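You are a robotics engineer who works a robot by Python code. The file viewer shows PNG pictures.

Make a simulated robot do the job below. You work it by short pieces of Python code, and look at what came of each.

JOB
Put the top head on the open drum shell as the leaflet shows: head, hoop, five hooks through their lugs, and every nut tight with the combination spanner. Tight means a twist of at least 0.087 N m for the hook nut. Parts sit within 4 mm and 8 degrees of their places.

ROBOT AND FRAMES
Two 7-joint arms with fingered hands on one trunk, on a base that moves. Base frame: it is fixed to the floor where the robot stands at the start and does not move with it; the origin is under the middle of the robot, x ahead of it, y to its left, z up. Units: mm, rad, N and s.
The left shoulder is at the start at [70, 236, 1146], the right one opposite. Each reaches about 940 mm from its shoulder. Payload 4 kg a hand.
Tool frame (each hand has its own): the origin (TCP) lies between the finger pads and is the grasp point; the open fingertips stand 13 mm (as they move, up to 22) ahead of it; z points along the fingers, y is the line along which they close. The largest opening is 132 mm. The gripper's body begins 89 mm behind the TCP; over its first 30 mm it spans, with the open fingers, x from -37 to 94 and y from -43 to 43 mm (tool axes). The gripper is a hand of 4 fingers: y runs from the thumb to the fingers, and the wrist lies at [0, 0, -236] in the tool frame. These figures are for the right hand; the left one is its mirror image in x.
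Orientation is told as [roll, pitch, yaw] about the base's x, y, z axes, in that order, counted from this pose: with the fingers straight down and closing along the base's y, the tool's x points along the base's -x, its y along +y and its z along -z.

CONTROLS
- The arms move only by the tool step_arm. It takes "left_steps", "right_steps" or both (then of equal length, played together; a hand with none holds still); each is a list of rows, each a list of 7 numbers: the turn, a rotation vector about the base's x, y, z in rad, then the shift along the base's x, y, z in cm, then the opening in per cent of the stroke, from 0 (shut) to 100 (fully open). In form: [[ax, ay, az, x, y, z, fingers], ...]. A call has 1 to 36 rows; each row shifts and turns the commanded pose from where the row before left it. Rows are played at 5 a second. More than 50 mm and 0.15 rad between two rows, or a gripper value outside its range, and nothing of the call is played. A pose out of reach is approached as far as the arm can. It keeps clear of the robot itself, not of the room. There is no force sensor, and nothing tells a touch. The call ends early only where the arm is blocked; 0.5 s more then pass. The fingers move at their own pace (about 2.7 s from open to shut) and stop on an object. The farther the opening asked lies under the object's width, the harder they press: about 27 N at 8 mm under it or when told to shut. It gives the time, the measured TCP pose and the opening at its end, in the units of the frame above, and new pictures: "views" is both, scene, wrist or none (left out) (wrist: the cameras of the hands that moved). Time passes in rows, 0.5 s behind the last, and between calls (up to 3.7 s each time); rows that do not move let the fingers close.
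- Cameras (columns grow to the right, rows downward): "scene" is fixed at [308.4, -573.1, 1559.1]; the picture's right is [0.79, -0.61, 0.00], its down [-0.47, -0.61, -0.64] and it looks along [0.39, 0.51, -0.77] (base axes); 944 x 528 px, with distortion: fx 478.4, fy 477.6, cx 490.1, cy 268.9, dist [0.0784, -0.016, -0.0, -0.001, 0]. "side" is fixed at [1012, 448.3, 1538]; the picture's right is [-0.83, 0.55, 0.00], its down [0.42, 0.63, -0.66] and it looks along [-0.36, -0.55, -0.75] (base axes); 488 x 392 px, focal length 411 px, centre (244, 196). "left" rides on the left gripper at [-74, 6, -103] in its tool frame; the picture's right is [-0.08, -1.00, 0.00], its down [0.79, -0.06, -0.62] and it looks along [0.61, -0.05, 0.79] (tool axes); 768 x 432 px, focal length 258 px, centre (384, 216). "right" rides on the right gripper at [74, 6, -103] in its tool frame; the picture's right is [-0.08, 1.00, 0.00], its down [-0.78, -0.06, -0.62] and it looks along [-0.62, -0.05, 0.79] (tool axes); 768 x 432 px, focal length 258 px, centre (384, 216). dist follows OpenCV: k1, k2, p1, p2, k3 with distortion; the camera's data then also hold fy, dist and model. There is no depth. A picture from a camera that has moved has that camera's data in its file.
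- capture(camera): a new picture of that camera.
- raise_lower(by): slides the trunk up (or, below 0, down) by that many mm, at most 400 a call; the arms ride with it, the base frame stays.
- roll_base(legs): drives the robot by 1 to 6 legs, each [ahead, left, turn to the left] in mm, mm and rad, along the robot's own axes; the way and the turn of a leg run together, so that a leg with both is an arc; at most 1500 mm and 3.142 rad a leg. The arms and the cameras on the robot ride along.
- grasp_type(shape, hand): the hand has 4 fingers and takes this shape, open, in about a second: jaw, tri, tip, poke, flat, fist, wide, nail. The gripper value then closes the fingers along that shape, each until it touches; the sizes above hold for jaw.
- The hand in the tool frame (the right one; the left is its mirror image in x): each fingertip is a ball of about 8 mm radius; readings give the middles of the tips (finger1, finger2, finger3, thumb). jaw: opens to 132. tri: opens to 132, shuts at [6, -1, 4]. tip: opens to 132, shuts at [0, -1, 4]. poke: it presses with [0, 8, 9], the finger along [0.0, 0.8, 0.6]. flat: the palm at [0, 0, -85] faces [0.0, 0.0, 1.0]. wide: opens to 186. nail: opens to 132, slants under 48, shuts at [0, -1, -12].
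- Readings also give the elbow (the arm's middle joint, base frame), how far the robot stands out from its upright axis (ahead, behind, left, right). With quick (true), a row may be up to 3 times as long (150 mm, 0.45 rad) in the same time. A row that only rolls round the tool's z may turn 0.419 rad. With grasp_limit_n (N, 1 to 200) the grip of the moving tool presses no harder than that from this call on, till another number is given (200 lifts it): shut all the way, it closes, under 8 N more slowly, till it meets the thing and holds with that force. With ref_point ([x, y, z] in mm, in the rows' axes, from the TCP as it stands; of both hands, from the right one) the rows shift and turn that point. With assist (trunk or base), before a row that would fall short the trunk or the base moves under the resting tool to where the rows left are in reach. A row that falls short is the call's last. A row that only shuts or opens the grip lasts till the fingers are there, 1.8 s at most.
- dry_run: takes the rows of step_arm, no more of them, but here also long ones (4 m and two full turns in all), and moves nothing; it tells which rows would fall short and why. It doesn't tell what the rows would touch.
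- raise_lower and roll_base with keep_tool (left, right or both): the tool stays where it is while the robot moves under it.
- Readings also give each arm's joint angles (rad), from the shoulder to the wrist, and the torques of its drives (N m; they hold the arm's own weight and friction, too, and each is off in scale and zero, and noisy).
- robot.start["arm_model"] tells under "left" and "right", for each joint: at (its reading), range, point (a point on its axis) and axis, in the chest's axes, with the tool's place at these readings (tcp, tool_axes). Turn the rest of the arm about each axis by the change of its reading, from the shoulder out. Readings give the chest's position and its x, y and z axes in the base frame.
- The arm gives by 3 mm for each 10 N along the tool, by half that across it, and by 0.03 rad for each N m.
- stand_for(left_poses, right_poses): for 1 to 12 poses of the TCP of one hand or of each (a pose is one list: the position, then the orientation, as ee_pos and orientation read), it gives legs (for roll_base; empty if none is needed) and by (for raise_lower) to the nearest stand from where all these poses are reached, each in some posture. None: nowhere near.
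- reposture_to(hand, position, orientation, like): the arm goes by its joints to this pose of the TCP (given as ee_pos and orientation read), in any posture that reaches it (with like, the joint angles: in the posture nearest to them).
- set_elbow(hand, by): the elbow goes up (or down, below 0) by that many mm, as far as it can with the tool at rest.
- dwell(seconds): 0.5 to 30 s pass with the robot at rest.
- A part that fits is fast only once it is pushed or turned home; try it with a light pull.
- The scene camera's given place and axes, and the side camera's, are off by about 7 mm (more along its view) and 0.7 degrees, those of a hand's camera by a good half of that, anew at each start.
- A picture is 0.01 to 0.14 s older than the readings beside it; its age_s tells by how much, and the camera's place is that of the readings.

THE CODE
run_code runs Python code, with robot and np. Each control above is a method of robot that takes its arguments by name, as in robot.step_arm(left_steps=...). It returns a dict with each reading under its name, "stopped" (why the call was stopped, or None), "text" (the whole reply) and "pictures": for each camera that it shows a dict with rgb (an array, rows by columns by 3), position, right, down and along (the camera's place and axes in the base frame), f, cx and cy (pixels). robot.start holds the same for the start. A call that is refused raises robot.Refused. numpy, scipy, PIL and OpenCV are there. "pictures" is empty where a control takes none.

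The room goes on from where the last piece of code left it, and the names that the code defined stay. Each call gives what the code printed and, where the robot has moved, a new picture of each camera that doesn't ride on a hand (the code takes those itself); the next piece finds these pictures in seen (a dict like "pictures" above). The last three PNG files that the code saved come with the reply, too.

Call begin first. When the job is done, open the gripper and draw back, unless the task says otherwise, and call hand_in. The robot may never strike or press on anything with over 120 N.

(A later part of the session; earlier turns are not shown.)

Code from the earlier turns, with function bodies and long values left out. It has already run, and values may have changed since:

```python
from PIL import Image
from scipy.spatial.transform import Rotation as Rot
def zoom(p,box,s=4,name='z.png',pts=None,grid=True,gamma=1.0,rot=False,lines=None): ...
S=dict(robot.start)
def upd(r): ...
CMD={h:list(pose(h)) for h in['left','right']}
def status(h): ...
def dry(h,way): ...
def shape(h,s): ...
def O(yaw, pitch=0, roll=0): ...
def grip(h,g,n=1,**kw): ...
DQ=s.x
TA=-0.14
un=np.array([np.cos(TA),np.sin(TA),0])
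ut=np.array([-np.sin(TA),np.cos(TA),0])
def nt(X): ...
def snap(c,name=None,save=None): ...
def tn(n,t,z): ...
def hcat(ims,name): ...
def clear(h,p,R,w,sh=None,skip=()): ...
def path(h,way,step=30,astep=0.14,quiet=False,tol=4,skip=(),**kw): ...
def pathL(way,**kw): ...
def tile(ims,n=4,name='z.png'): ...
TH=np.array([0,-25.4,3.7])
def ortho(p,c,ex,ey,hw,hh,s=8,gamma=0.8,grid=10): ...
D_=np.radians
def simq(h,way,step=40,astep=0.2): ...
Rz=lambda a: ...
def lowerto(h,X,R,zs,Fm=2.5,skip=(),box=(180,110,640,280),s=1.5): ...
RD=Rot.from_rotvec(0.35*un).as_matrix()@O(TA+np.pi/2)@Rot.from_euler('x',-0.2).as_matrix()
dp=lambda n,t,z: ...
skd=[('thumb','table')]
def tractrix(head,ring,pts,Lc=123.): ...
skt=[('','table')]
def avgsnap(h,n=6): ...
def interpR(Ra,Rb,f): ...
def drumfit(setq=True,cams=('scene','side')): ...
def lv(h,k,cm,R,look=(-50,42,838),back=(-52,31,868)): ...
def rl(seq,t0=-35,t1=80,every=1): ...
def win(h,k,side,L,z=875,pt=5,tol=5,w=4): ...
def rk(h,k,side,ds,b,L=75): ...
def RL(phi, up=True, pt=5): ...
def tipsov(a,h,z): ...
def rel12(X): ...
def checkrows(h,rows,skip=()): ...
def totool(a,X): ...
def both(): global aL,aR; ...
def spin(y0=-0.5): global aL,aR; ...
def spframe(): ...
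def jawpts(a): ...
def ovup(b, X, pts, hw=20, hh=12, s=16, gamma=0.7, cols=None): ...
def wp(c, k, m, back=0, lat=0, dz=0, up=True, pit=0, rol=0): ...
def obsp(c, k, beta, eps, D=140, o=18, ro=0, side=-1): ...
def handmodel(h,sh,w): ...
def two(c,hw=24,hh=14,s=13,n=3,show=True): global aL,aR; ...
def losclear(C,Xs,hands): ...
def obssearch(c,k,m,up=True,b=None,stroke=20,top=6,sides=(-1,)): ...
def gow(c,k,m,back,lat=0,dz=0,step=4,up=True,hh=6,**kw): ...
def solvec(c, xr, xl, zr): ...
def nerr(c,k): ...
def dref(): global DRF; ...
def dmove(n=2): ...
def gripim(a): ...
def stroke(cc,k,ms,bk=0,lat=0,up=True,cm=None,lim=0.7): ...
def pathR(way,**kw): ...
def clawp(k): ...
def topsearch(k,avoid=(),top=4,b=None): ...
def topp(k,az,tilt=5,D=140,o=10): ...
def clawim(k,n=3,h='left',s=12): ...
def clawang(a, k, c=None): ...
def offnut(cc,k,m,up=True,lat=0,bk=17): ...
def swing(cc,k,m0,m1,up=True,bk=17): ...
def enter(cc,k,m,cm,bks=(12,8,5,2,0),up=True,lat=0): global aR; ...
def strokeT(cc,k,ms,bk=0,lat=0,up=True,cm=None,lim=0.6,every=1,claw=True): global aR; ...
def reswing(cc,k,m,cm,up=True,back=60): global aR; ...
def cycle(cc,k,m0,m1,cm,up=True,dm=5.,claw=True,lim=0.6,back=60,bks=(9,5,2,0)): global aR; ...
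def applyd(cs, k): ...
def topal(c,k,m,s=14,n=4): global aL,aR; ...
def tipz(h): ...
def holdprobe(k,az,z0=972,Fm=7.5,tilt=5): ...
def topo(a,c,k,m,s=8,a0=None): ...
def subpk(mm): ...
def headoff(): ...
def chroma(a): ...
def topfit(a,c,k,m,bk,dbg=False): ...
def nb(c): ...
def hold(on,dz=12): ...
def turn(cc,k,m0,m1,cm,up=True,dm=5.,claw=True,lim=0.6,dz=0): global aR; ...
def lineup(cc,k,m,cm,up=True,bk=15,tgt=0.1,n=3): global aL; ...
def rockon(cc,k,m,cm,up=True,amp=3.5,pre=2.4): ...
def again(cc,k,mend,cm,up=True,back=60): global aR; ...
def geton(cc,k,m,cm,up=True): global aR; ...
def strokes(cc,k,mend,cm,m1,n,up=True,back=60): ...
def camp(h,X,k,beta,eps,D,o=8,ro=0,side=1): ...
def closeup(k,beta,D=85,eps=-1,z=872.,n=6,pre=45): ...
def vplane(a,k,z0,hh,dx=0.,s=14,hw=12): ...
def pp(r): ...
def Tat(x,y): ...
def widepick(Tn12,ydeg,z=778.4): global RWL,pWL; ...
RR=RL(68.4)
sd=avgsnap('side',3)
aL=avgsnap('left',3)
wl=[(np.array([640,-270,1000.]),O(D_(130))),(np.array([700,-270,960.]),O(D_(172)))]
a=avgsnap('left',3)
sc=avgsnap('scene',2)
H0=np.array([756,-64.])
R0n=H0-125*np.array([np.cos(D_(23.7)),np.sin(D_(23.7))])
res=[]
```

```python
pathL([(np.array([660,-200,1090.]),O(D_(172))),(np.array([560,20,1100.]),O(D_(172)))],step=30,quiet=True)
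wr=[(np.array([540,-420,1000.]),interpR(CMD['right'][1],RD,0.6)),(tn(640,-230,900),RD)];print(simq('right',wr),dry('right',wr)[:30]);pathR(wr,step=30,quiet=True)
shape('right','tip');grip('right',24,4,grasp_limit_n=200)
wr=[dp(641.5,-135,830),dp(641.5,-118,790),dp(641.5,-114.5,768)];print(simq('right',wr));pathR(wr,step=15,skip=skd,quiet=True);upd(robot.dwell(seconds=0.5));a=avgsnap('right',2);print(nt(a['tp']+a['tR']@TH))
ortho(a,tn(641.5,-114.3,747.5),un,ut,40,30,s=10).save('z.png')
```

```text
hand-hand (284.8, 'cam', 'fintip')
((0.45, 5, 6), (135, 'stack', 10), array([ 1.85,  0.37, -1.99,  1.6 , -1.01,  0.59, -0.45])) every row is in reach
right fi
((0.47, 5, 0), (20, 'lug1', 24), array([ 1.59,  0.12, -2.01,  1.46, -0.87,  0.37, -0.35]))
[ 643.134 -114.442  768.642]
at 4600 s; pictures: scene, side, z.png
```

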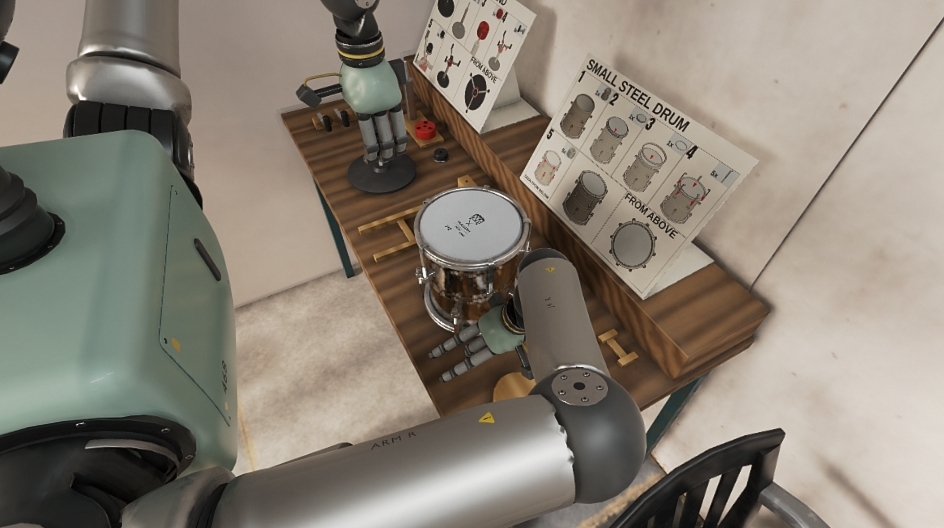

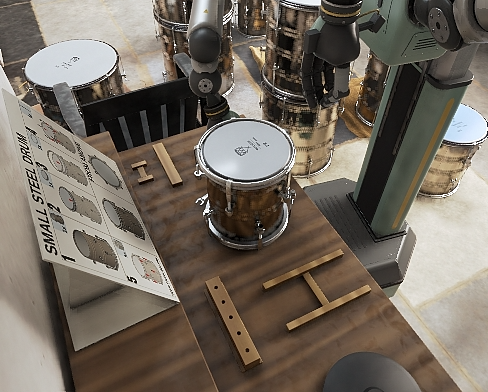

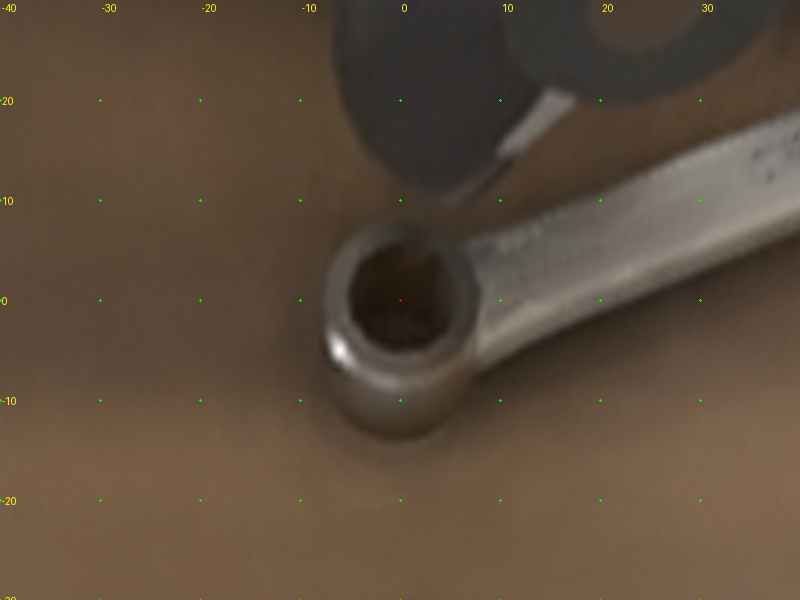

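```python
import inspect, time
import linecache,re
names=[k for k in linecache.cache if k.startswith('code')]
nums=sorted(int(k[4:]) for k in names if k[4:].isdigit())
X=dp(640.2,-114.3,0)[0];zo=X[2]
a,z=lowerto('right',X,RD,[zo+v for v in(763,760,758,756.5,755,753.5,752)],Fm=3,skip=skd,box=(290,150,410,230),s=4);print(z-zo, nt(a['tp']+a['tR']@TH))
```

```text
771.1466603849964 [-0. -0. -0.] [1.5 0.4 0.9] 32.6
768.1466603849964 [-1.  -1.1  1.3] [ 1.8 -0.2  1. ] 32.6
766.1466603849964 [-1.4 -1.8  3.3] [ 1.2 -0.5  0.9] 32.6
758.0 [ 641.426 -114.629  758.988]
at 4601 s; pictures: scene, side, z.png
```

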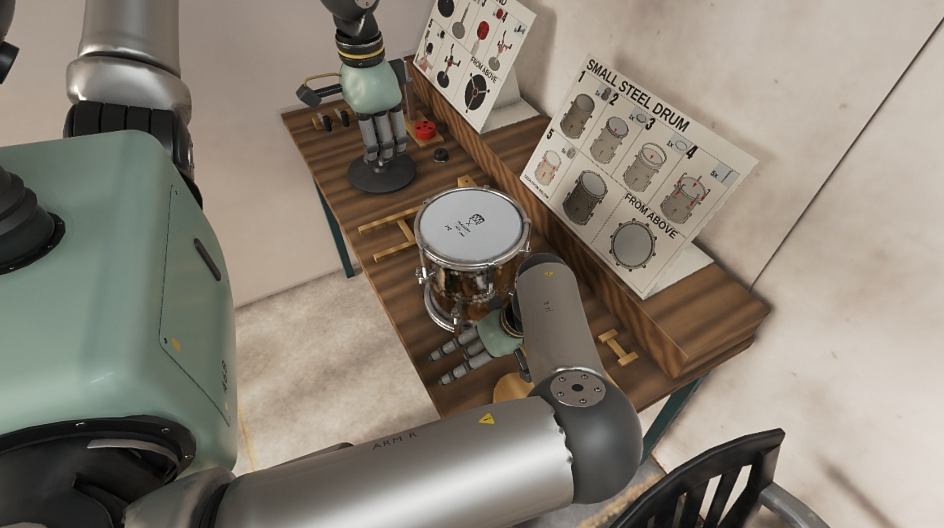

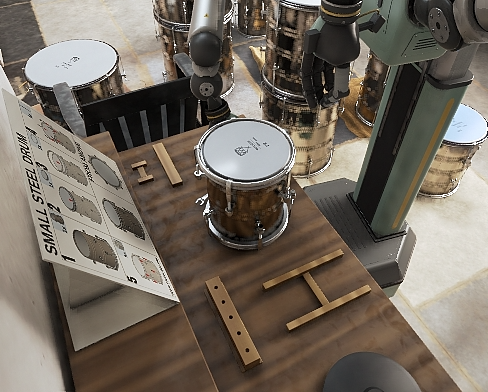

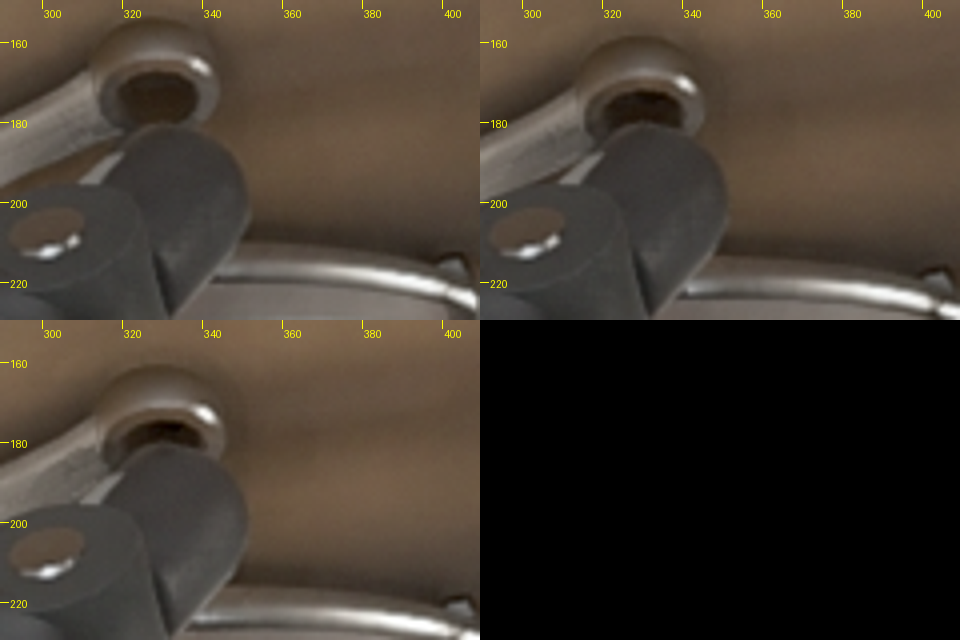

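```python
a,z=lowerto('right',X,RD,[zo+v for v in(757,755.5,754,752.8)],Fm=3.5,skip=skd,box=(290,150,410,230),s=4);print(z-zo, nt(a['tp']+a['tR']@TH))
```

```text
765.1466603849964 [-0. -0. -0.] [ 1.8 -0.4  1.3] 32.6
763.6466603849964 [ 1.6  1.1 -1.8] [1.8 1.2 1.7] 32.4
762.1466603849964 [1.8 0.5 0.7] [2.9 0.1 2.1] 31.5
760.9466603849963 [2.3 1.8 1.8] [ 3.  -0.1  3.4] 30.5
752.8 [ 643.238 -114.008  756.336]
at 4603 s; pictures: scene, side, z.png
```

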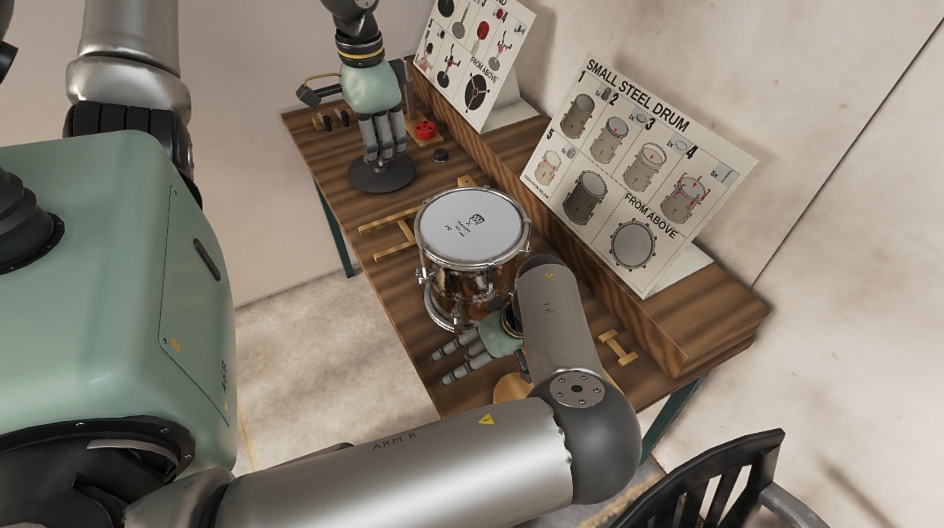

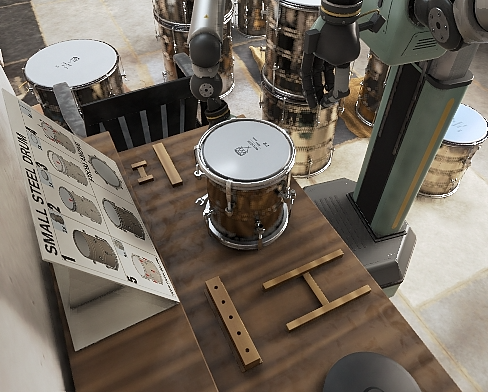

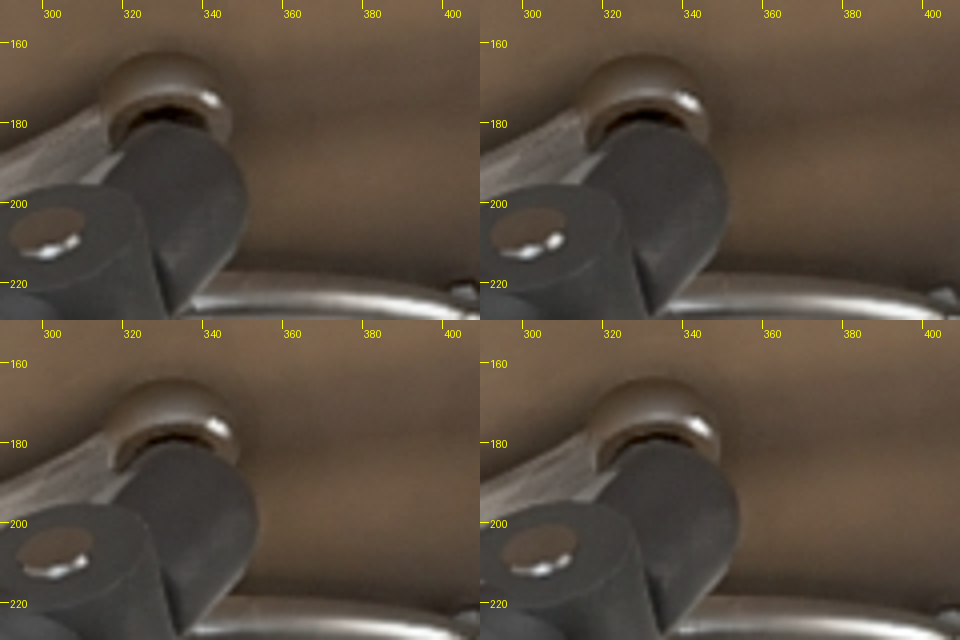

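```python
ims=[]
for X in((642,-130,753.3),(644,-146,753.3),(646.5,-160,753.3)):
    path('right',[dp(*X)],step=4,skip=skd,tol=2,quiet=True);a=snap('right');ims.append(zoom(a,(120,60,480,300),1.6,None,gamma=0.7));print(np.round(a['tp']-CMD['right'][0],1))
path('right',[dp(646.5,-160,762),dp(646.5,-160,790)],step=5,skip=skd,tol=2,quiet=True);upd(robot.dwell(seconds=0.5));a=snap('right');ims.append(zoom(a,(120,60,480,300),1.6,None,gamma=0.7));tile(ims,2,'y.png')
ortho(a,tn(700,-115,744),un,ut,90,70,s=5).save('z.png')
```

```text
[1.8 0.1 2.3]
[2.6 1.3 2.7]
[1.6 0.4 2.2]
at 4610 s; pictures: scene, side, y.png, z.png
```

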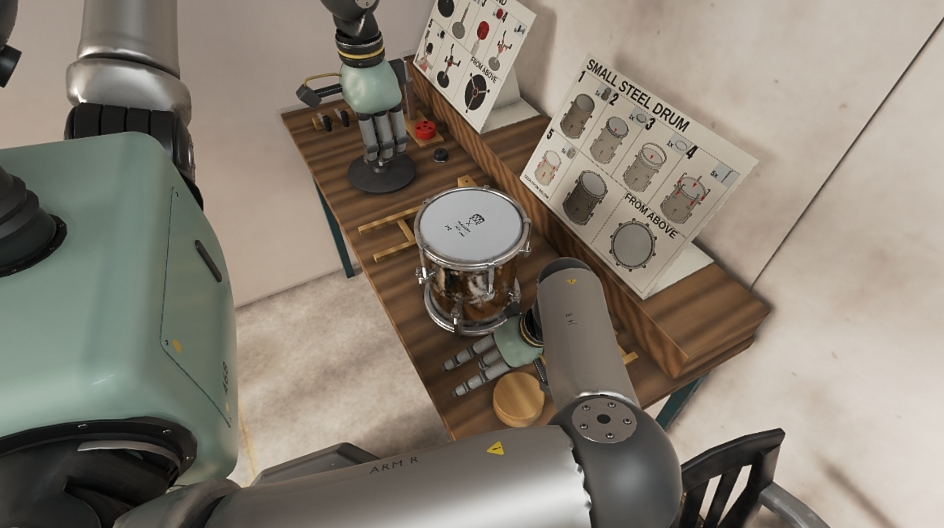

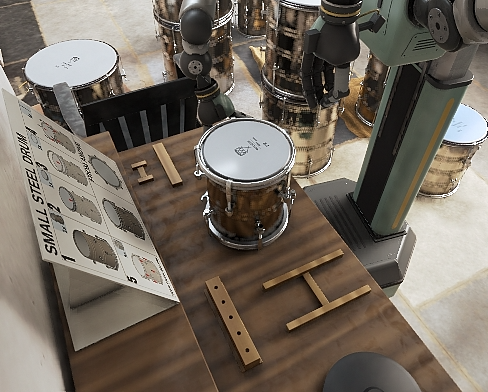

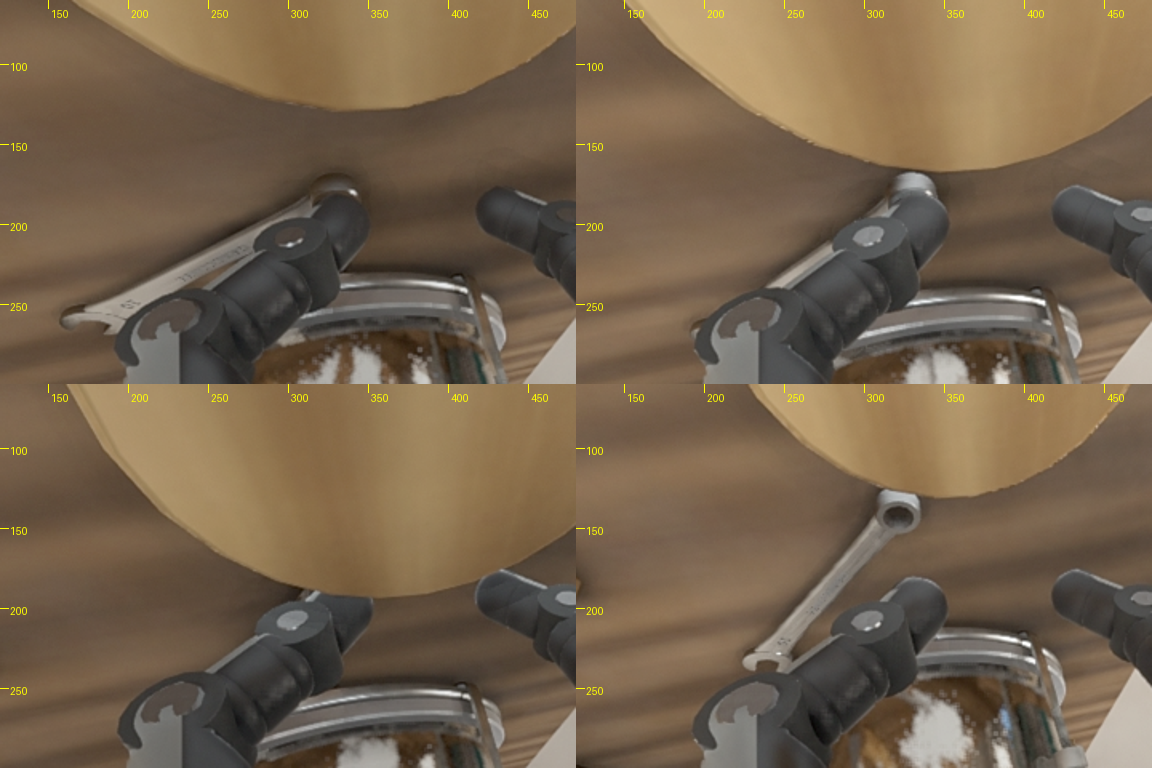

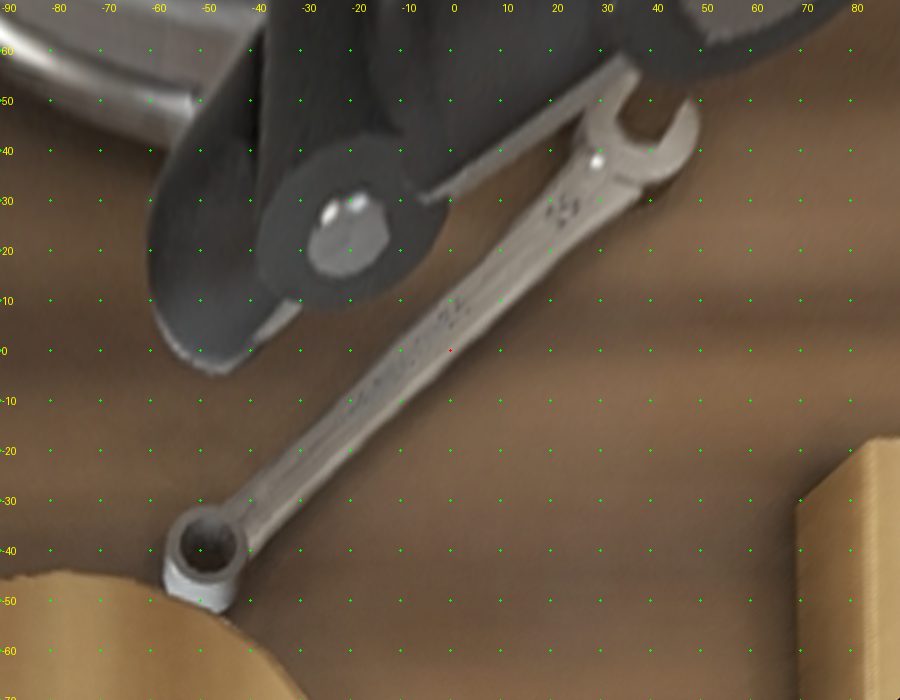

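```python
for X in((739.5,-68,790),(739.5,-68,752),(750,-95,752),(765,-122,752)):print(X,clear('right',*dp(*X),32,sh='tip',skip=skd))
for tilt in (0.35,0.5,0.6):
  for yaw in (0,20,40,60):
    R_=Rz(D_(yaw))@Rot.from_rotvec(tilt*un).as_matrix()@O(TA+np.pi/2)@Rot.from_euler('x',-0.2).as_matrix()
    f=lambda n,t,z:(tn(n,t,z)-R_@TH,R_)
    print(tilt,yaw,[clear('right',*f(*X),32,sh='tip',skip=skd) for X in((739.5,-68,752),(752,-95,752),(765,-122,752))])
# direct nail pick clearances for alternative final poses
for hd_,r_ in(((739.5,-68),(651,-160)),((765,-122),(647,-155)),((760,-105),(647,-157)),((755,-95),(648,-158))):
    hd_=np.array(hd_,float);r_=np.array(r_,float);u=(hd_-r_)/np.linalg.norm(hd_-r_);Cm=hd_-57*u;an=np.arctan2(u[1],u[0])
    print(hd_,[ (clear('right',tn(*Cm,739),O(TA+an+fl),22,sh='nail',skip=skt),clear('right',tn(*Cm,795),O(TA+an+fl),5,sh='nail',skip=skt)) for fl in(0,np.pi)])
```

```text
(739.5, -68, 790) (-4.5, 'spare', 'shell')
(739.5, -68, 752) (-9.2, 'fintip', 'foot')
(750, -95, 752) (12.6, 'fintip', 'table')
(765, -122, 752) (7.9, 'thumbdist', 'nutrest')
0.35 0 [(-9.2, 'fintip', 'foot'), (12.6, 'fintip', 'table'), (7.9, 'thumbdist', 'nutrest')]
0.35 20 [(4.8, 'thumbtip', 'foot'), (12.6, 'fintip', 'table'), (-0.4, 'sparetip', 'block')]
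0.35 40 [(5.0, 'thumbtip', 'foot'), (10.8, 'sparetip', 'block'), (12.5, 'thumbtip', 'nutrest')]
0.35 60 [(2.4, 'thumbdist', 'foot'), (12.6, 'fintip', 'table'), (-0.0, 'cam', 'shelf')]
0.5 0 [(-9.8, 'fintip', 'foot'), (12.0, 'fintip', 'table'), (5.8, 'thumbdist', 'nutrest')]
0.5 20 [(4.7, 'thumbtip', 'foot'), (9.8, 'sparetip', 'block'), (-4.6, 'sparetip', 'block')]
0.5 40 [(4.9, 'thumbtip', 'foot'), (10.7, 'sparetip', 'block'), (12.0, 'fintip', 'table')]
0.5 60 [(4.0, 'thumbdist', 'foot'), (2.9, 'cam', 'shelf'), (-10.1, 'cam', 'shelf')]
0.6 0 [(-10.0, 'fintip', 'foot'), (11.6, 'fintip', 'table'), (4.4, 'thumbdist', 'nutrest')]
0.6 20 [(4.7, 'thumbtip', 'foot'), (8.2, 'sparetip', 'block'), (-5.3, 'sparetip', 'block')]
0.6 40 [(4.9, 'thumbtip', 'foot'), (11.3, 'sparetip', 'block'), (11.6, 'fintip', 'table')]
0.6 60 [(4.7, 'thumbdist', 'foot'), (-2.4, 'cam', 'shelf'), (-15.4, 'cam', 'shelf')]
[739.5 -68. ] [((-40.0, 'sparedist', 'shell'), (-44.4, 'sparetip', 'shell')), ((-12.0, 'sparetip', 'nutrest'), (-7.4, 'body', 'flange'))]
[ 765. -122.] [((-24.8, 'sparedist', 'shell'), (-28.6, 'sparetip', 'shell')), ((3.3, 'sparetip', 'nutrest'), (12.3, 'thumb', 'low1'))]
[ 760. -105.] [((-32.7, 'sparedist', 'shell'), (-42.6, 'sparetip', 'shell')), ((-8.8, 'sparetip', 'nutrest'), (12.8, 'thumb', 'low1'))]
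[755. -95.] [((-36.7, 'sparedist', 'shell'), (-47.8, 'sparetip', 'shell')), ((-12.0, 'sparetip', 'nutrest'), (8.4, 'body', 'flange'))]
at 4610 s; pictures: none, as the robot has not moved
```

```python
RD2=Rz(D_(40))@RD;dp2=lambda n,t,z:(tn(n,t,z)-RD2@TH,RD2)
wr=[dp(680,-150,825),dp2(735,-110,825),dp2(741,-74,790),dp2(739,-69,768)]
print(simq('right',wr));print(dry('right',wr)[:60])
for w in wr:print(clear('right',*w,32,sh='tip',skip=skd))
pathR(wr,step=12,skip=skd,quiet=True);upd(robot.dwell(seconds=0.5));a=avgsnap('right',2);print(nt(a['tp']+a['tR']@TH),status('right'))
ortho(a,tn(739,-69,744.5),un,ut,40,30,s=10).save('z.png');zoom(a,(200,60,560,300),2.5,'y.png',gamma=0.7)
```

```text
((-0.37, 3, 8), (20, 'lug2', 24), array([ 1.44, -0.5 , -2.93,  0.35, -0.09,  1.42, -0.47]))
right hand would fall short: row 2, 3, 4 (row 2: joint 2, 3 
(54.3, 'box', 'hook1')
(26.3, 'thumbdist', 'low1')
(-1.8, 'box', 'hoop')
(-1.6, 'box', 'flange')
REFUSED clearance (-3.4, 'box', 'flange', 16)
Traceback (most recent call last):
  File "code647", line 5, in <module>
    pathR(wr,step=12,skip=skd,quiet=True);upd(robot.dwell(seconds=0.5));a=avgsnap('right',2);print(nt(a['tp']+a['tR']@TH),status('right'))
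    ~~~~~^^^^^^^^^^^^^^^^^^^^^^^^^^^^^^^^
  File "code588", line 7, in pathR
    return path('right',way,**kw)
  File "code63", line 67, in path
    if c[0]<tol:print('REFUSED clearance',c);raise Stop()
                                             ^^^^^^^^^^^^
Stop
at 4610 s; pictures: scene, side
```

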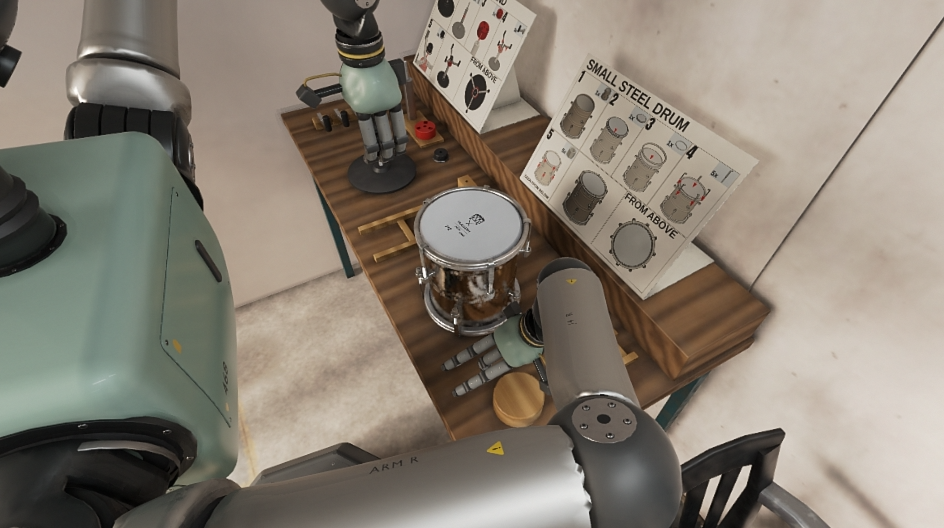

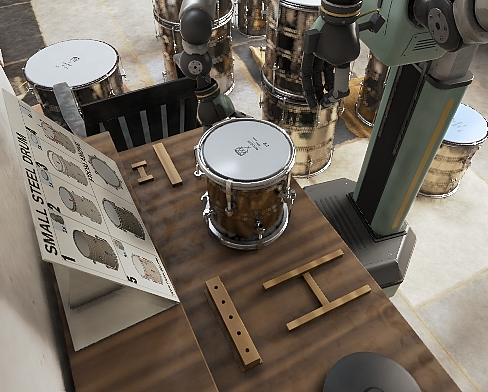

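```python
H0=np.array([739.5,-68.]);R0n=np.array([651,-160.]);R0n=H0+(R0n-H0)/np.linalg.norm(R0n-H0)*126
res=[]
for via in ([],[(690,-180)],[(720,-170)]):
  for n_ in range(540,770,15):
    for t_ in range(-330,-100,20):
        tg=np.array([n_,t_],float);pts=[R0n]+[np.array(v,float) for v in via]+[tg]
        if min(np.hypot(*(p+(q-p)*s_-[627,-231])) for p,q in zip(pts,pts[1:]) for s_ in np.linspace(0,1,12))<64:continue
        hd_,r_=tractrix(H0,R0n,pts[1:],126.);u=(hd_-r_)/126;Cm=hd_-57*u;an=np.arctan2(u[1],u[0])
        if np.hypot(*(hd_-[667.6,24.4]))<115:continue
        for fl in(0,np.pi):
            c=clear('right',tn(*Cm,739),O(TA+an+fl),22,sh='nail',skip=skt)
            if c[0]<-2:continue
            c2=clear('right',tn(*Cm,795),O(TA+an+fl),5,sh='nail',skip=skt)
            res.append((min(c[0],c2[0]),via,n_,t_,round(fl),np.round(hd_),round(np.degrees(an)),c,c2))
res.sort(key=lambda r:-r[0])
for r in res[:14]:print(r,clear('right',*dp(r[2],r[3],753),32,sh='tip',skip=skd))
```

```text
(8.2, [(690, -180)], 690, -210, 0, array([732., -91.]), 71, (9.8, 'sparedist', 'foot'), (8.2, 'box', 'flange')) (-21.7, 'fintip', 'block')
(6.9, [(690, -180)], 705, -230, 0, array([ 729., -106.]), 79, (6.9, 'thumbdist', 'nutrest'), (16.3, 'sparetip', 'block')) (-21.7, 'fintip', 'block')
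(6.0, [(720, -170)], 690, -210, 0, array([737., -93.]), 68, (6.0, 'sparedist', 'foot'), (12.5, 'box', 'flange')) (-21.7, 'fintip', 'block')
(4.7, [], 705, -210, 0, array([732., -87.]), 78, (5.8, 'thumbdist', 'nutrest'), (4.7, 'box', 'flange')) (-17.7, 'fintip', 'block')
(4.6, [(690, -180)], 705, -210, 0, array([734., -87.]), 76, (4.6, 'thumbdist', 'nutrest'), (6.6, 'box', 'flange')) (-17.7, 'fintip', 'block')
(3.7, [(720, -170)], 705, -230, 0, array([ 737., -108.]), 75, (3.7, 'thumbdist', 'nutrest'), (19.8, 'sparetip', 'block')) (-21.7, 'fintip', 'block')
(2.0, [(720, -170)], 705, -210, 0, array([741., -89.]), 74, (2.0, 'thumbdist', 'nutrest'), (11.2, 'box', 'flange')) (-17.7, 'fintip', 'block')
(0.9, [(690, -180)], 705, -210, 3, array([734., -87.]), 76, (0.9, 'sparedist', 'nutrest'), (6.9, 'cam', 'shell')) (-17.7, 'fintip', 'block')
(0.6, [], 705, -210, 3, array([732., -87.]), 78, (0.6, 'sparedist', 'nutrest'), (4.2, 'cam', 'shell')) (-17.7, 'fintip', 'block')
(0.4, [(690, -180)], 705, -230, 3, array([ 729., -106.]), 79, (0.4, 'sparedist', 'nutrest'), (18.0, 'cam', 'shell')) (-21.7, 'fintip', 'block')
(0.4, [(720, -170)], 705, -270, 3, array([ 730., -146.]), 79, (0.4, 'sparedist', 'nutrest'), (30.0, 'sparetip', 'nutrest')) (-1.5, 'findist', 'block')
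(0.1, [(720, -170)], 705, -190, 3, array([745., -71.]), 71, (1.9, 'sparedist', 'nutrest'), (0.1, 'cam', 'hook2')) (-10.3, 'findist', 'block')
(-0.2, [(690, -180)], 705, -250, 3, array([ 725., -126.]), 81, (-0.2, 'sparedist', 'nutrest'), (30.0, 'sparetip', 'nutrest')) (-16.0, 'findist', 'block')
(-0.4, [(690, -180)], 720, -330, 3, array([ 720., -204.]), 90, (-0.4, 'thumb', 'block'), (30.0, 'sparetip', 'nutrest')) (3.2, 'cam', 'chair')
at 4610 s; pictures: none, as the robot has not moved
```

```python
RDy=lambda y,tilt=0.35:Rot.from_rotvec(tilt*un).as_matrix()@O(TA+np.pi/2+D_(y))@Rot.from_euler('x',-0.2).as_matrix()
dpy=lambda n,t,z,y,tilt=0.35:(tn(n,t,z)-RDy(y,tilt)@TH,RDy(y,tilt))
for X in((651,-160),(670,-168),(690,-182),(696,-205),(700,-232)):
    print(X,[(y,clear('right',*dpy(*X,753,y,tl),32,sh='tip',skip=skd)) for y,tl in((0,.35),(-20,.3),(-40,.2),(-60,.1),(-80,0.))])
for tg in[(695,-225),(700,-232),(698,-240),(695,-250)]:
    hd_,r_=tractrix(H0,R0n,[(670,-168),(690,-182),tg],126.);u=(hd_-r_)/126;Cm=hd_-57*u;an=np.arctan2(u[1],u[0])
    print(tg,np.round(hd_),np.round(Cm),round(np.degrees(an)),clear('right',tn(*Cm,739),O(TA+an),22,sh='nail',skip=skt),clear('right',tn(*Cm,795),O(TA+an),5,sh='nail',skip=skt))
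```

```text
(651, -160) [(0, (13.6, 'fintip', 'table')), (-20, (16.7, 'thumb', 'block')), (-40, (9.7, 'thumb', 'block')), (-60, (-4.9, 'sparetip', 'shell')), (-80, (-34.8, 'sparetip', 'shell'))]
(670, -168) [(0, (2.3, 'findist', 'block')), (-20, (18.6, 'fintip', 'table')), (-40, (16.0, 'sparetip', 'low0')), (-60, (-8.3, 'sparetip', 'shell')), (-80, (-28.5, 'sparetip', 'shell'))]
(690, -182) [(0, (-10.3, 'findist', 'block')), (-20, (8.4, 'findist', 'block')), (-40, (20.2, 'fintip', 'table')), (-60, (-1.3, 'sparetip', 'shell')), (-80, (-11.2, 'sparetip', 'shell'))]
(696, -205) [(0, (-21.4, 'fintip', 'block')), (-20, (-9.7, 'findist', 'block')), (-40, (9.9, 'findist', 'block')), (-60, (18.3, 'fintip', 'table')), (-80, (8.6, 'sparetip', 'low1'))]
(700, -232) [(0, (-21.7, 'fintip', 'block')), (-20, (-16.7, 'fintip', 'block')), (-40, (-8.7, 'findist', 'block')), (-60, (10.3, 'findist', 'block')), (-80, (14.1, 'fintip', 'table'))]
(695, -225) [ 728. -103.] [ 713. -158.] 75 (11.8, 'thumb', 'nutrest') (17.9, 'box', 'flange')
(700, -232) [ 728. -109.] [ 715. -165.] 77 (7.1, 'spare', 'block') (15.9, 'sparetip', 'block')
(698, -240) [ 725. -117.] [ 713. -173.] 78 (-1.2, 'spare', 'block') (10.8, 'sparetip', 'block')
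(695, -250) [ 722. -127.] [ 710. -183.] 78 (-10.2, 'spare', 'block') (8.5, 'sparetip', 'block')
at 4610 s; pictures: none, as the robot has not moved
```

```python
wd=[dpy(651,-160,753,-25,.28),dpy(670,-168,753,-30,.25),dpy(690,-182,753,-40,.2),dpy(694,-204,753,-56,.12),dpy(696,-226,753,-68,.06)]
wr=[dpy(648,-160,790,-25,.28),dpy(648,-160,768,-25,.28)]
print(simq('right',wr+wd));print(dry('right',wr+wd)[:60])
pathR(wr,step=12,skip=skd,quiet=True);upd(robot.dwell(seconds=0.5));a=avgsnap('right',2);print(nt(a['tp']+a['tR']@TH),status('right'))
ortho(a,tn(650,-160,748.5),un,ut,40,30,s=10).save('z.png');zoom(a,(200,60,560,300),2.5,'y.png',gamma=0.7)
```

```text
((0.42, 5, 9), (49, 'block', 24), array([ 1.52,  0.2 , -1.92,  1.31, -1.05,  0.25,  0.6 ]))
every row is in reach
right fingertips at the last pose, as 
[ 650.705 -160.53   770.229] right p=[ 601.3 -238.6  781.1] o=[ 0.317 -0.249  0.981] w=32.2 err=[ 2.6 -0.1  1.9] aerr=[-0.006 -0.001  0.001] q=[ 1.56  0.22 -1.95  1.5  -0.94  0.33  0.  ]
at 4612 s; pictures: scene, side, z.png, y.png
```

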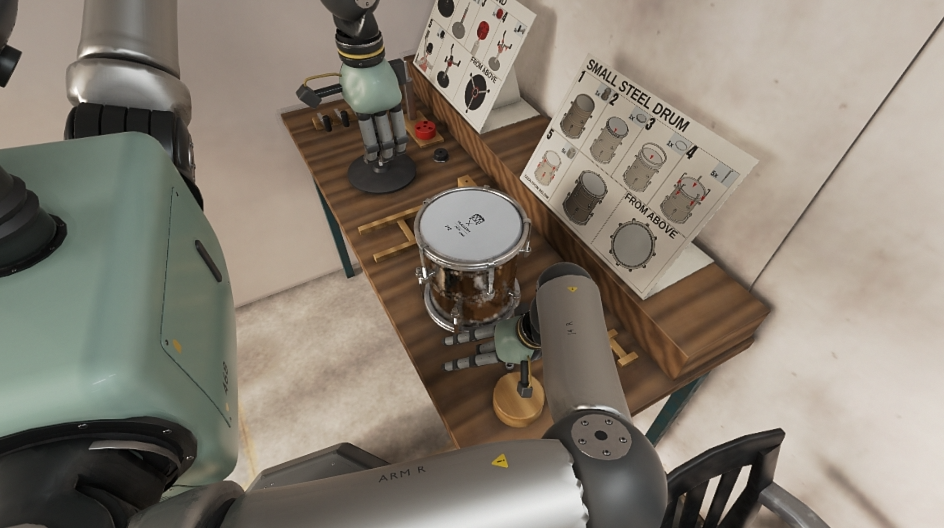

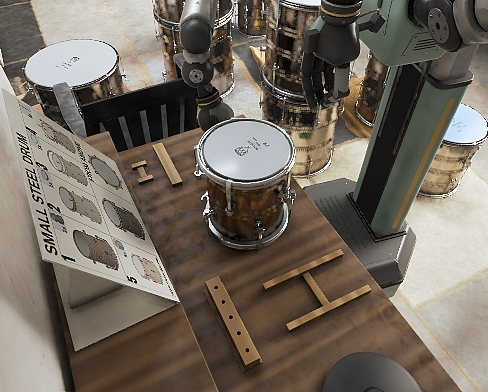

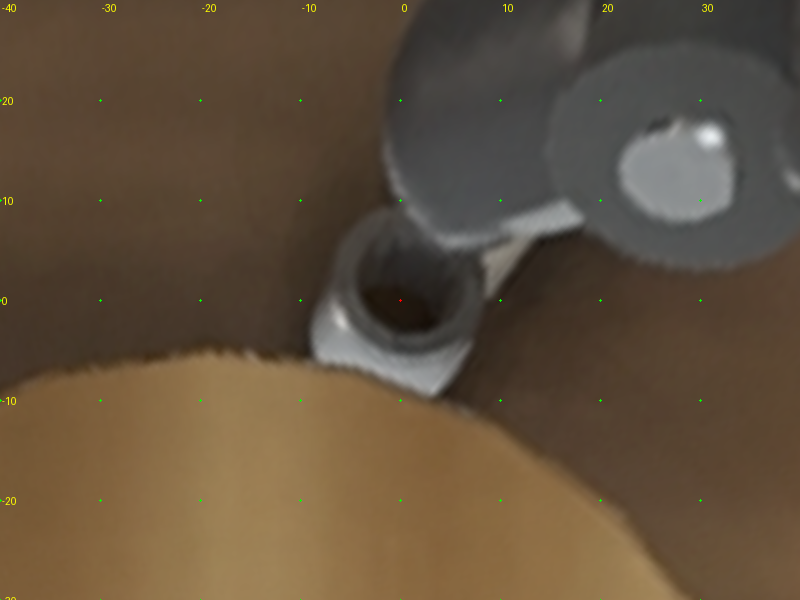

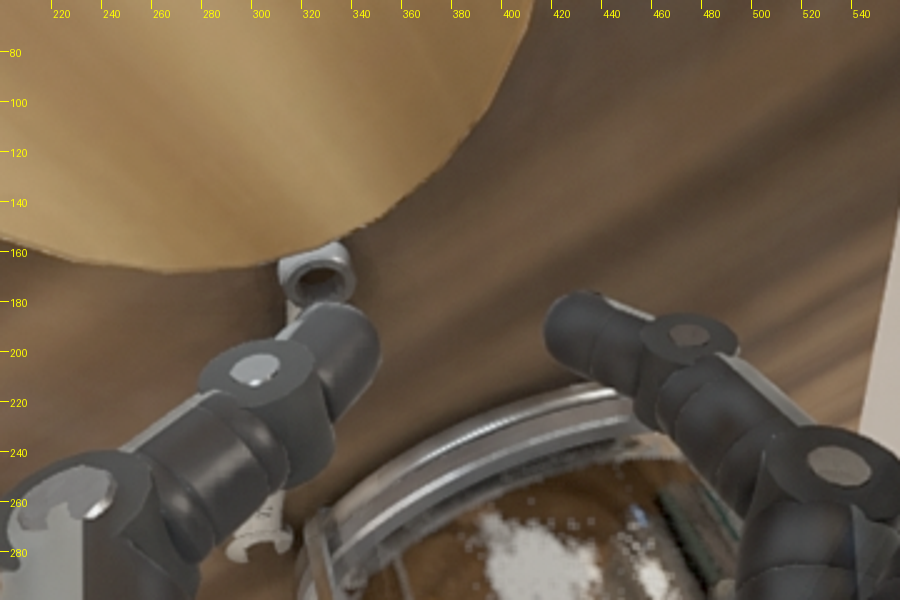

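```python
ims=[]
path('right',[dpy(648.6,-158.6,762,-25,.28)],step=4,skip=skd,tol=2,quiet=True)
path('right',[dpy(648.6,-158.6,752.8,-25,.28)],step=2.5,skip=skd,tol=2,quiet=True);a=snap('right');ims.append(zoom(a,(240,110,420,290),2,None,gamma=0.7));print(np.round(a['tp']-CMD['right'][0],1),S['right_grip_width'])
for w in wd[1:]:
    path('right',[w],step=4,astep=0.05,skip=skd,tol=2,quiet=True);a=snap('right');ims.append(zoom(a,(240,110,420,290),2,None,gamma=0.7));print(np.round(a['tp']-CMD['right'][0],1),S['right_grip_width'])
path('right',[dpy(696,-226,762,-68,.06),dpy(696,-226,795,-68,.06)],step=5,skip=skd,tol=2,quiet=True);upd(robot.dwell(seconds=0.5));a=snap('right');ims.append(zoom(a,(240,110,420,290),2,None,gamma=0.7));tile(ims,3,'y.png')
ortho(a,tn(712,-165,744),un,ut,70,85,s=5).save('z.png')
```

```text
[ 3.  -0.1  3.3] 32.3
[0.6 0.4 3.4] 31.9
[1.2 2.  4.2] 32.8
[1.9 1.5 5.1] 30.2
[ 3. -0.  5.] 32.3
at 4624 s; pictures: scene, side, y.png, z.png
```

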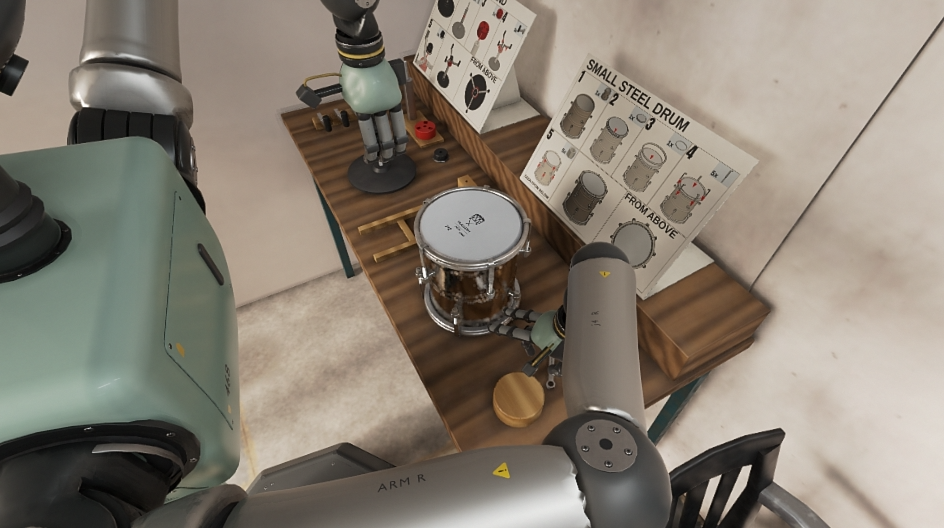

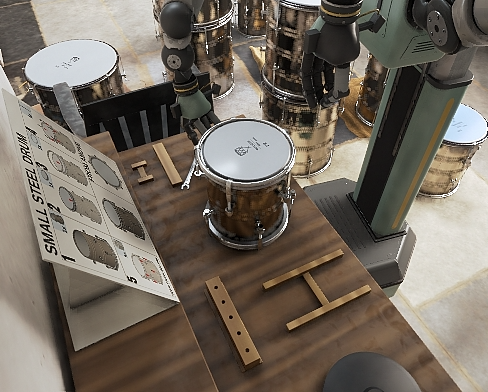

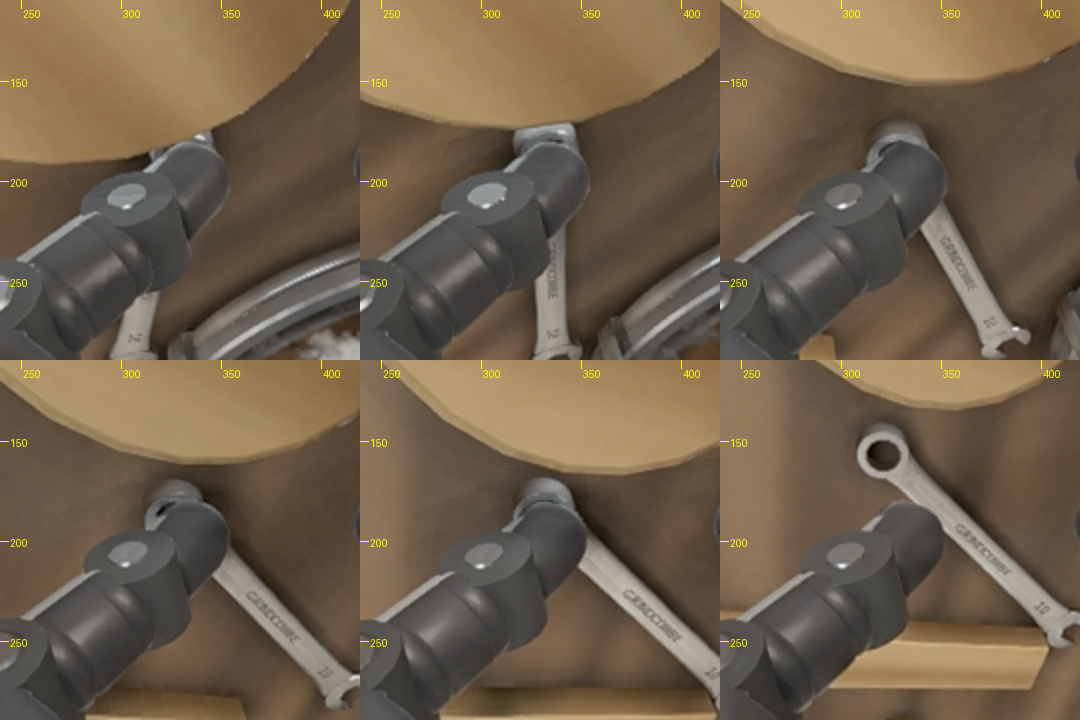

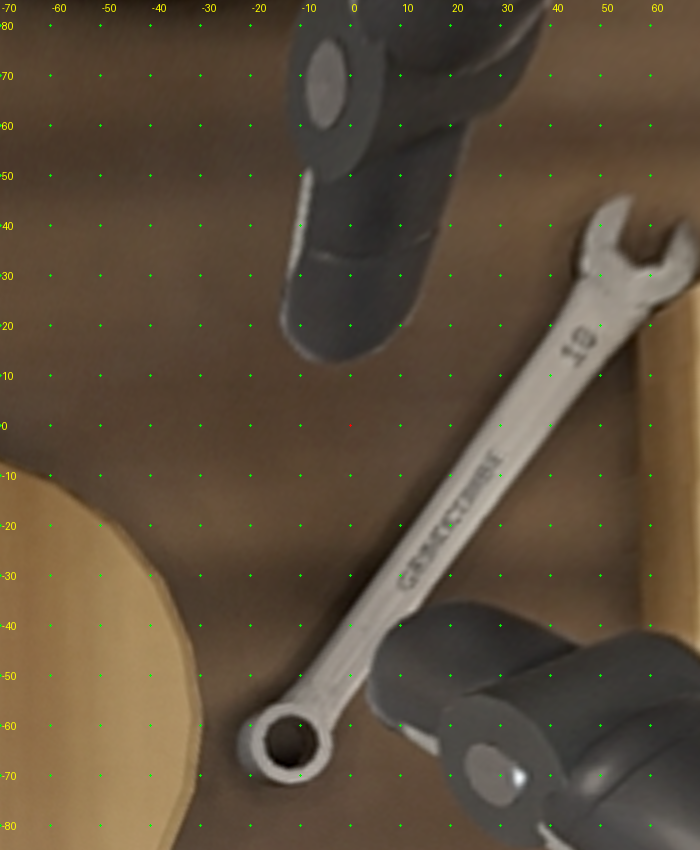

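```python
hd_=np.array([771,-127.]);r_=np.array([701,-228.]);u=(hd_-r_)/np.linalg.norm(hd_-r_);an=np.arctan2(u[1],u[0]);print(np.degrees(an))
for L in (57.5,62,66):
  Cm=hd_-L*u
  for fl in(0,np.pi):
    for g in (22,18):print(L,fl,g,clear('right',tn(*Cm,737),O(TA+an+fl),g,sh='nail',skip=skt),clear('right',tn(*Cm,795),O(TA+an+fl),5,sh='nail',skip=skt))
for tg in[(690,-245),(695,-250),(688,-255),(700,-260)]:
    h2,r2=tractrix(hd_,r_,[tg],123.);u2=(h2-r2)/123;Cm=h2-57*u2;an2=np.arctan2(u2[1],u2[0])
    print(tg,np.round(h2),np.round(Cm),round(np.degrees(an2)),clear('right',tn(*Cm,737),O(TA+an2),22,sh='nail',skip=skt),clear('right',tn(*Cm,795),O(TA+an2),5,sh='nail',skip=skt))
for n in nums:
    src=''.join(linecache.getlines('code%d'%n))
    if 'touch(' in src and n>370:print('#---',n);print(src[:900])
```

```text
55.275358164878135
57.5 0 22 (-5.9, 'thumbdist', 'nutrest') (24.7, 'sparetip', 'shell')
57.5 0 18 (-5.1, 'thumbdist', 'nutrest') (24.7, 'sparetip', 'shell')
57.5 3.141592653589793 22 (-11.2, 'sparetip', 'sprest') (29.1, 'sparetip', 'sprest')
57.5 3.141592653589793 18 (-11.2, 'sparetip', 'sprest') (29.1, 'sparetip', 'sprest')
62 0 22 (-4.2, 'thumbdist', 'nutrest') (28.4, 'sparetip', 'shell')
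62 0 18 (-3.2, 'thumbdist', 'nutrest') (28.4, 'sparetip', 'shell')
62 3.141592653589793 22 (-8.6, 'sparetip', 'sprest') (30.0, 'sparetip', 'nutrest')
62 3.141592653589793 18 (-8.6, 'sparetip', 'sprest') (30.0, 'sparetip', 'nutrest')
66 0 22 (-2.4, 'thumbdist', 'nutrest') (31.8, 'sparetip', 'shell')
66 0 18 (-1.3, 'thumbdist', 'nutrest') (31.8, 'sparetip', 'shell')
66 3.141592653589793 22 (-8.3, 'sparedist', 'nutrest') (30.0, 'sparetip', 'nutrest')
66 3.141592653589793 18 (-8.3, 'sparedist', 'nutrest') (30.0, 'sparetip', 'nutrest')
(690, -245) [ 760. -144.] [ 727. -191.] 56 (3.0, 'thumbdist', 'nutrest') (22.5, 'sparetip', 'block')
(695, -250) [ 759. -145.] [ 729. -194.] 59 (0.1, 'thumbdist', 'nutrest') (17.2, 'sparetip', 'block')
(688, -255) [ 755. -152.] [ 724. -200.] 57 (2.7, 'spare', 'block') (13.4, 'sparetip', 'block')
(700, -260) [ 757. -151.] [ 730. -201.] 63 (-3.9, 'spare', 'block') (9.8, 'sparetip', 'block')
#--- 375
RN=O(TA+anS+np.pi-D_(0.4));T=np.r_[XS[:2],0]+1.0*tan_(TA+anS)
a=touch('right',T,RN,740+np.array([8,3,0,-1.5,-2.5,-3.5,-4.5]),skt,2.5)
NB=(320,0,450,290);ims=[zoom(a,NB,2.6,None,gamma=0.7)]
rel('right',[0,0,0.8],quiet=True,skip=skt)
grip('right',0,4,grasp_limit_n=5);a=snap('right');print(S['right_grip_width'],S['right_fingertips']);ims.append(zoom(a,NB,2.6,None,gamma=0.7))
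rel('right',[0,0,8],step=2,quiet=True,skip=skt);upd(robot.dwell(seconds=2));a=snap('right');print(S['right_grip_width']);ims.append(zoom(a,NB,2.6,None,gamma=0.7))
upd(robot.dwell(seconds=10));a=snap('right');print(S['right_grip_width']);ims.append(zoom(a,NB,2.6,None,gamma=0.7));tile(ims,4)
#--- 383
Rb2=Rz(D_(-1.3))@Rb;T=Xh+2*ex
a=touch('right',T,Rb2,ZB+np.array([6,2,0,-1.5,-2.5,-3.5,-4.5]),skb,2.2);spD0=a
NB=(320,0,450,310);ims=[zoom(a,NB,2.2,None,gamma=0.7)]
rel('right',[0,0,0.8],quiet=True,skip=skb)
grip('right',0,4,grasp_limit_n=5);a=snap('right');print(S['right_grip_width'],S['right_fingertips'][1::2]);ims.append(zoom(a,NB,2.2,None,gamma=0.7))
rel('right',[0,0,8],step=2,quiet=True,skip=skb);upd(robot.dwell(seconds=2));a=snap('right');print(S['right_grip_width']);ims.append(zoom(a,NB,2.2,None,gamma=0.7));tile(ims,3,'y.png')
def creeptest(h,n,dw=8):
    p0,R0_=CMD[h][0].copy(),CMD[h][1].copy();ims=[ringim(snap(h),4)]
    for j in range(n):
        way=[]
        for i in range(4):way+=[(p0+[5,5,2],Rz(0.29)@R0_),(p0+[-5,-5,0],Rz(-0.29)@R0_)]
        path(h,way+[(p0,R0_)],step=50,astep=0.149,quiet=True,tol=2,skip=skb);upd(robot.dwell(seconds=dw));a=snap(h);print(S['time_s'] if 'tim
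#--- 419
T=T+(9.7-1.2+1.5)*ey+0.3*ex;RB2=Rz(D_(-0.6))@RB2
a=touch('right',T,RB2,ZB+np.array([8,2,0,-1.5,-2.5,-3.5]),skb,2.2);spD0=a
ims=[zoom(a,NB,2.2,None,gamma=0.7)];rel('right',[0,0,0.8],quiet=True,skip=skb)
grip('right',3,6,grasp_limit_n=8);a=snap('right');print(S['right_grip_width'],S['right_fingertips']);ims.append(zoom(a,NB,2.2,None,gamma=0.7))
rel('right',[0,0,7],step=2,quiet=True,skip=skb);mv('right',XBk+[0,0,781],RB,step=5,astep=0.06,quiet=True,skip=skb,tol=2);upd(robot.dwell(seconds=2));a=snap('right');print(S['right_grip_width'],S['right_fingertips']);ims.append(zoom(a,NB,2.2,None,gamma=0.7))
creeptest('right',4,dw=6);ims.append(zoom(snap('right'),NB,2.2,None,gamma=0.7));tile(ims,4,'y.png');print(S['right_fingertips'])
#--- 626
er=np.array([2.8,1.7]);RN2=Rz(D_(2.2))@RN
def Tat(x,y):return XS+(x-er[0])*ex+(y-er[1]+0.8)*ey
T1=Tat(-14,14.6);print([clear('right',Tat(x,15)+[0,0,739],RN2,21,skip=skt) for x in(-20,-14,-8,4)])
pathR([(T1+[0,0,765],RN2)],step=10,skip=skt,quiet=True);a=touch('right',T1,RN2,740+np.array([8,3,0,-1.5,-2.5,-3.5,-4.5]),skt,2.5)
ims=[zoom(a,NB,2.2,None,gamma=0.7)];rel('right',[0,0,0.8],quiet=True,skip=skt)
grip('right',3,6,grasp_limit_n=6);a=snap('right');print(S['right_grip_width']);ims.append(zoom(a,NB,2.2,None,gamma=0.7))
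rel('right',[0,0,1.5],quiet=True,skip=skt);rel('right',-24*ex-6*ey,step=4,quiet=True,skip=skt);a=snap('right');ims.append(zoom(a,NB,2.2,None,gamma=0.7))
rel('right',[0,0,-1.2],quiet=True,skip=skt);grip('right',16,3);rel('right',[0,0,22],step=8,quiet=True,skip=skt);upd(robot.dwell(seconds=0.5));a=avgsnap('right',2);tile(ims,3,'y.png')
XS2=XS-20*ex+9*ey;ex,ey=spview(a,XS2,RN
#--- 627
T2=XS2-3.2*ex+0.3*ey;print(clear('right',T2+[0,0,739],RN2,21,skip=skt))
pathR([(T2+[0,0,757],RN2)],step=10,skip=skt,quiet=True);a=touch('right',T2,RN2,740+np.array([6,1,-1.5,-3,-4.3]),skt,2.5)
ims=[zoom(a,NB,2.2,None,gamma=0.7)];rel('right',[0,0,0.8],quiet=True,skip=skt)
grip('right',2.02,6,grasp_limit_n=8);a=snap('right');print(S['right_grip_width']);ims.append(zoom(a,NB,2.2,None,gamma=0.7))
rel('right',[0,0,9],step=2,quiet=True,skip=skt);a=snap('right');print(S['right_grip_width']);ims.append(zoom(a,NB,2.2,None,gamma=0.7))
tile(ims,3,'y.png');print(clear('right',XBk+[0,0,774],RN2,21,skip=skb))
at 4624 s; pictures: none, as the robot has not moved
```

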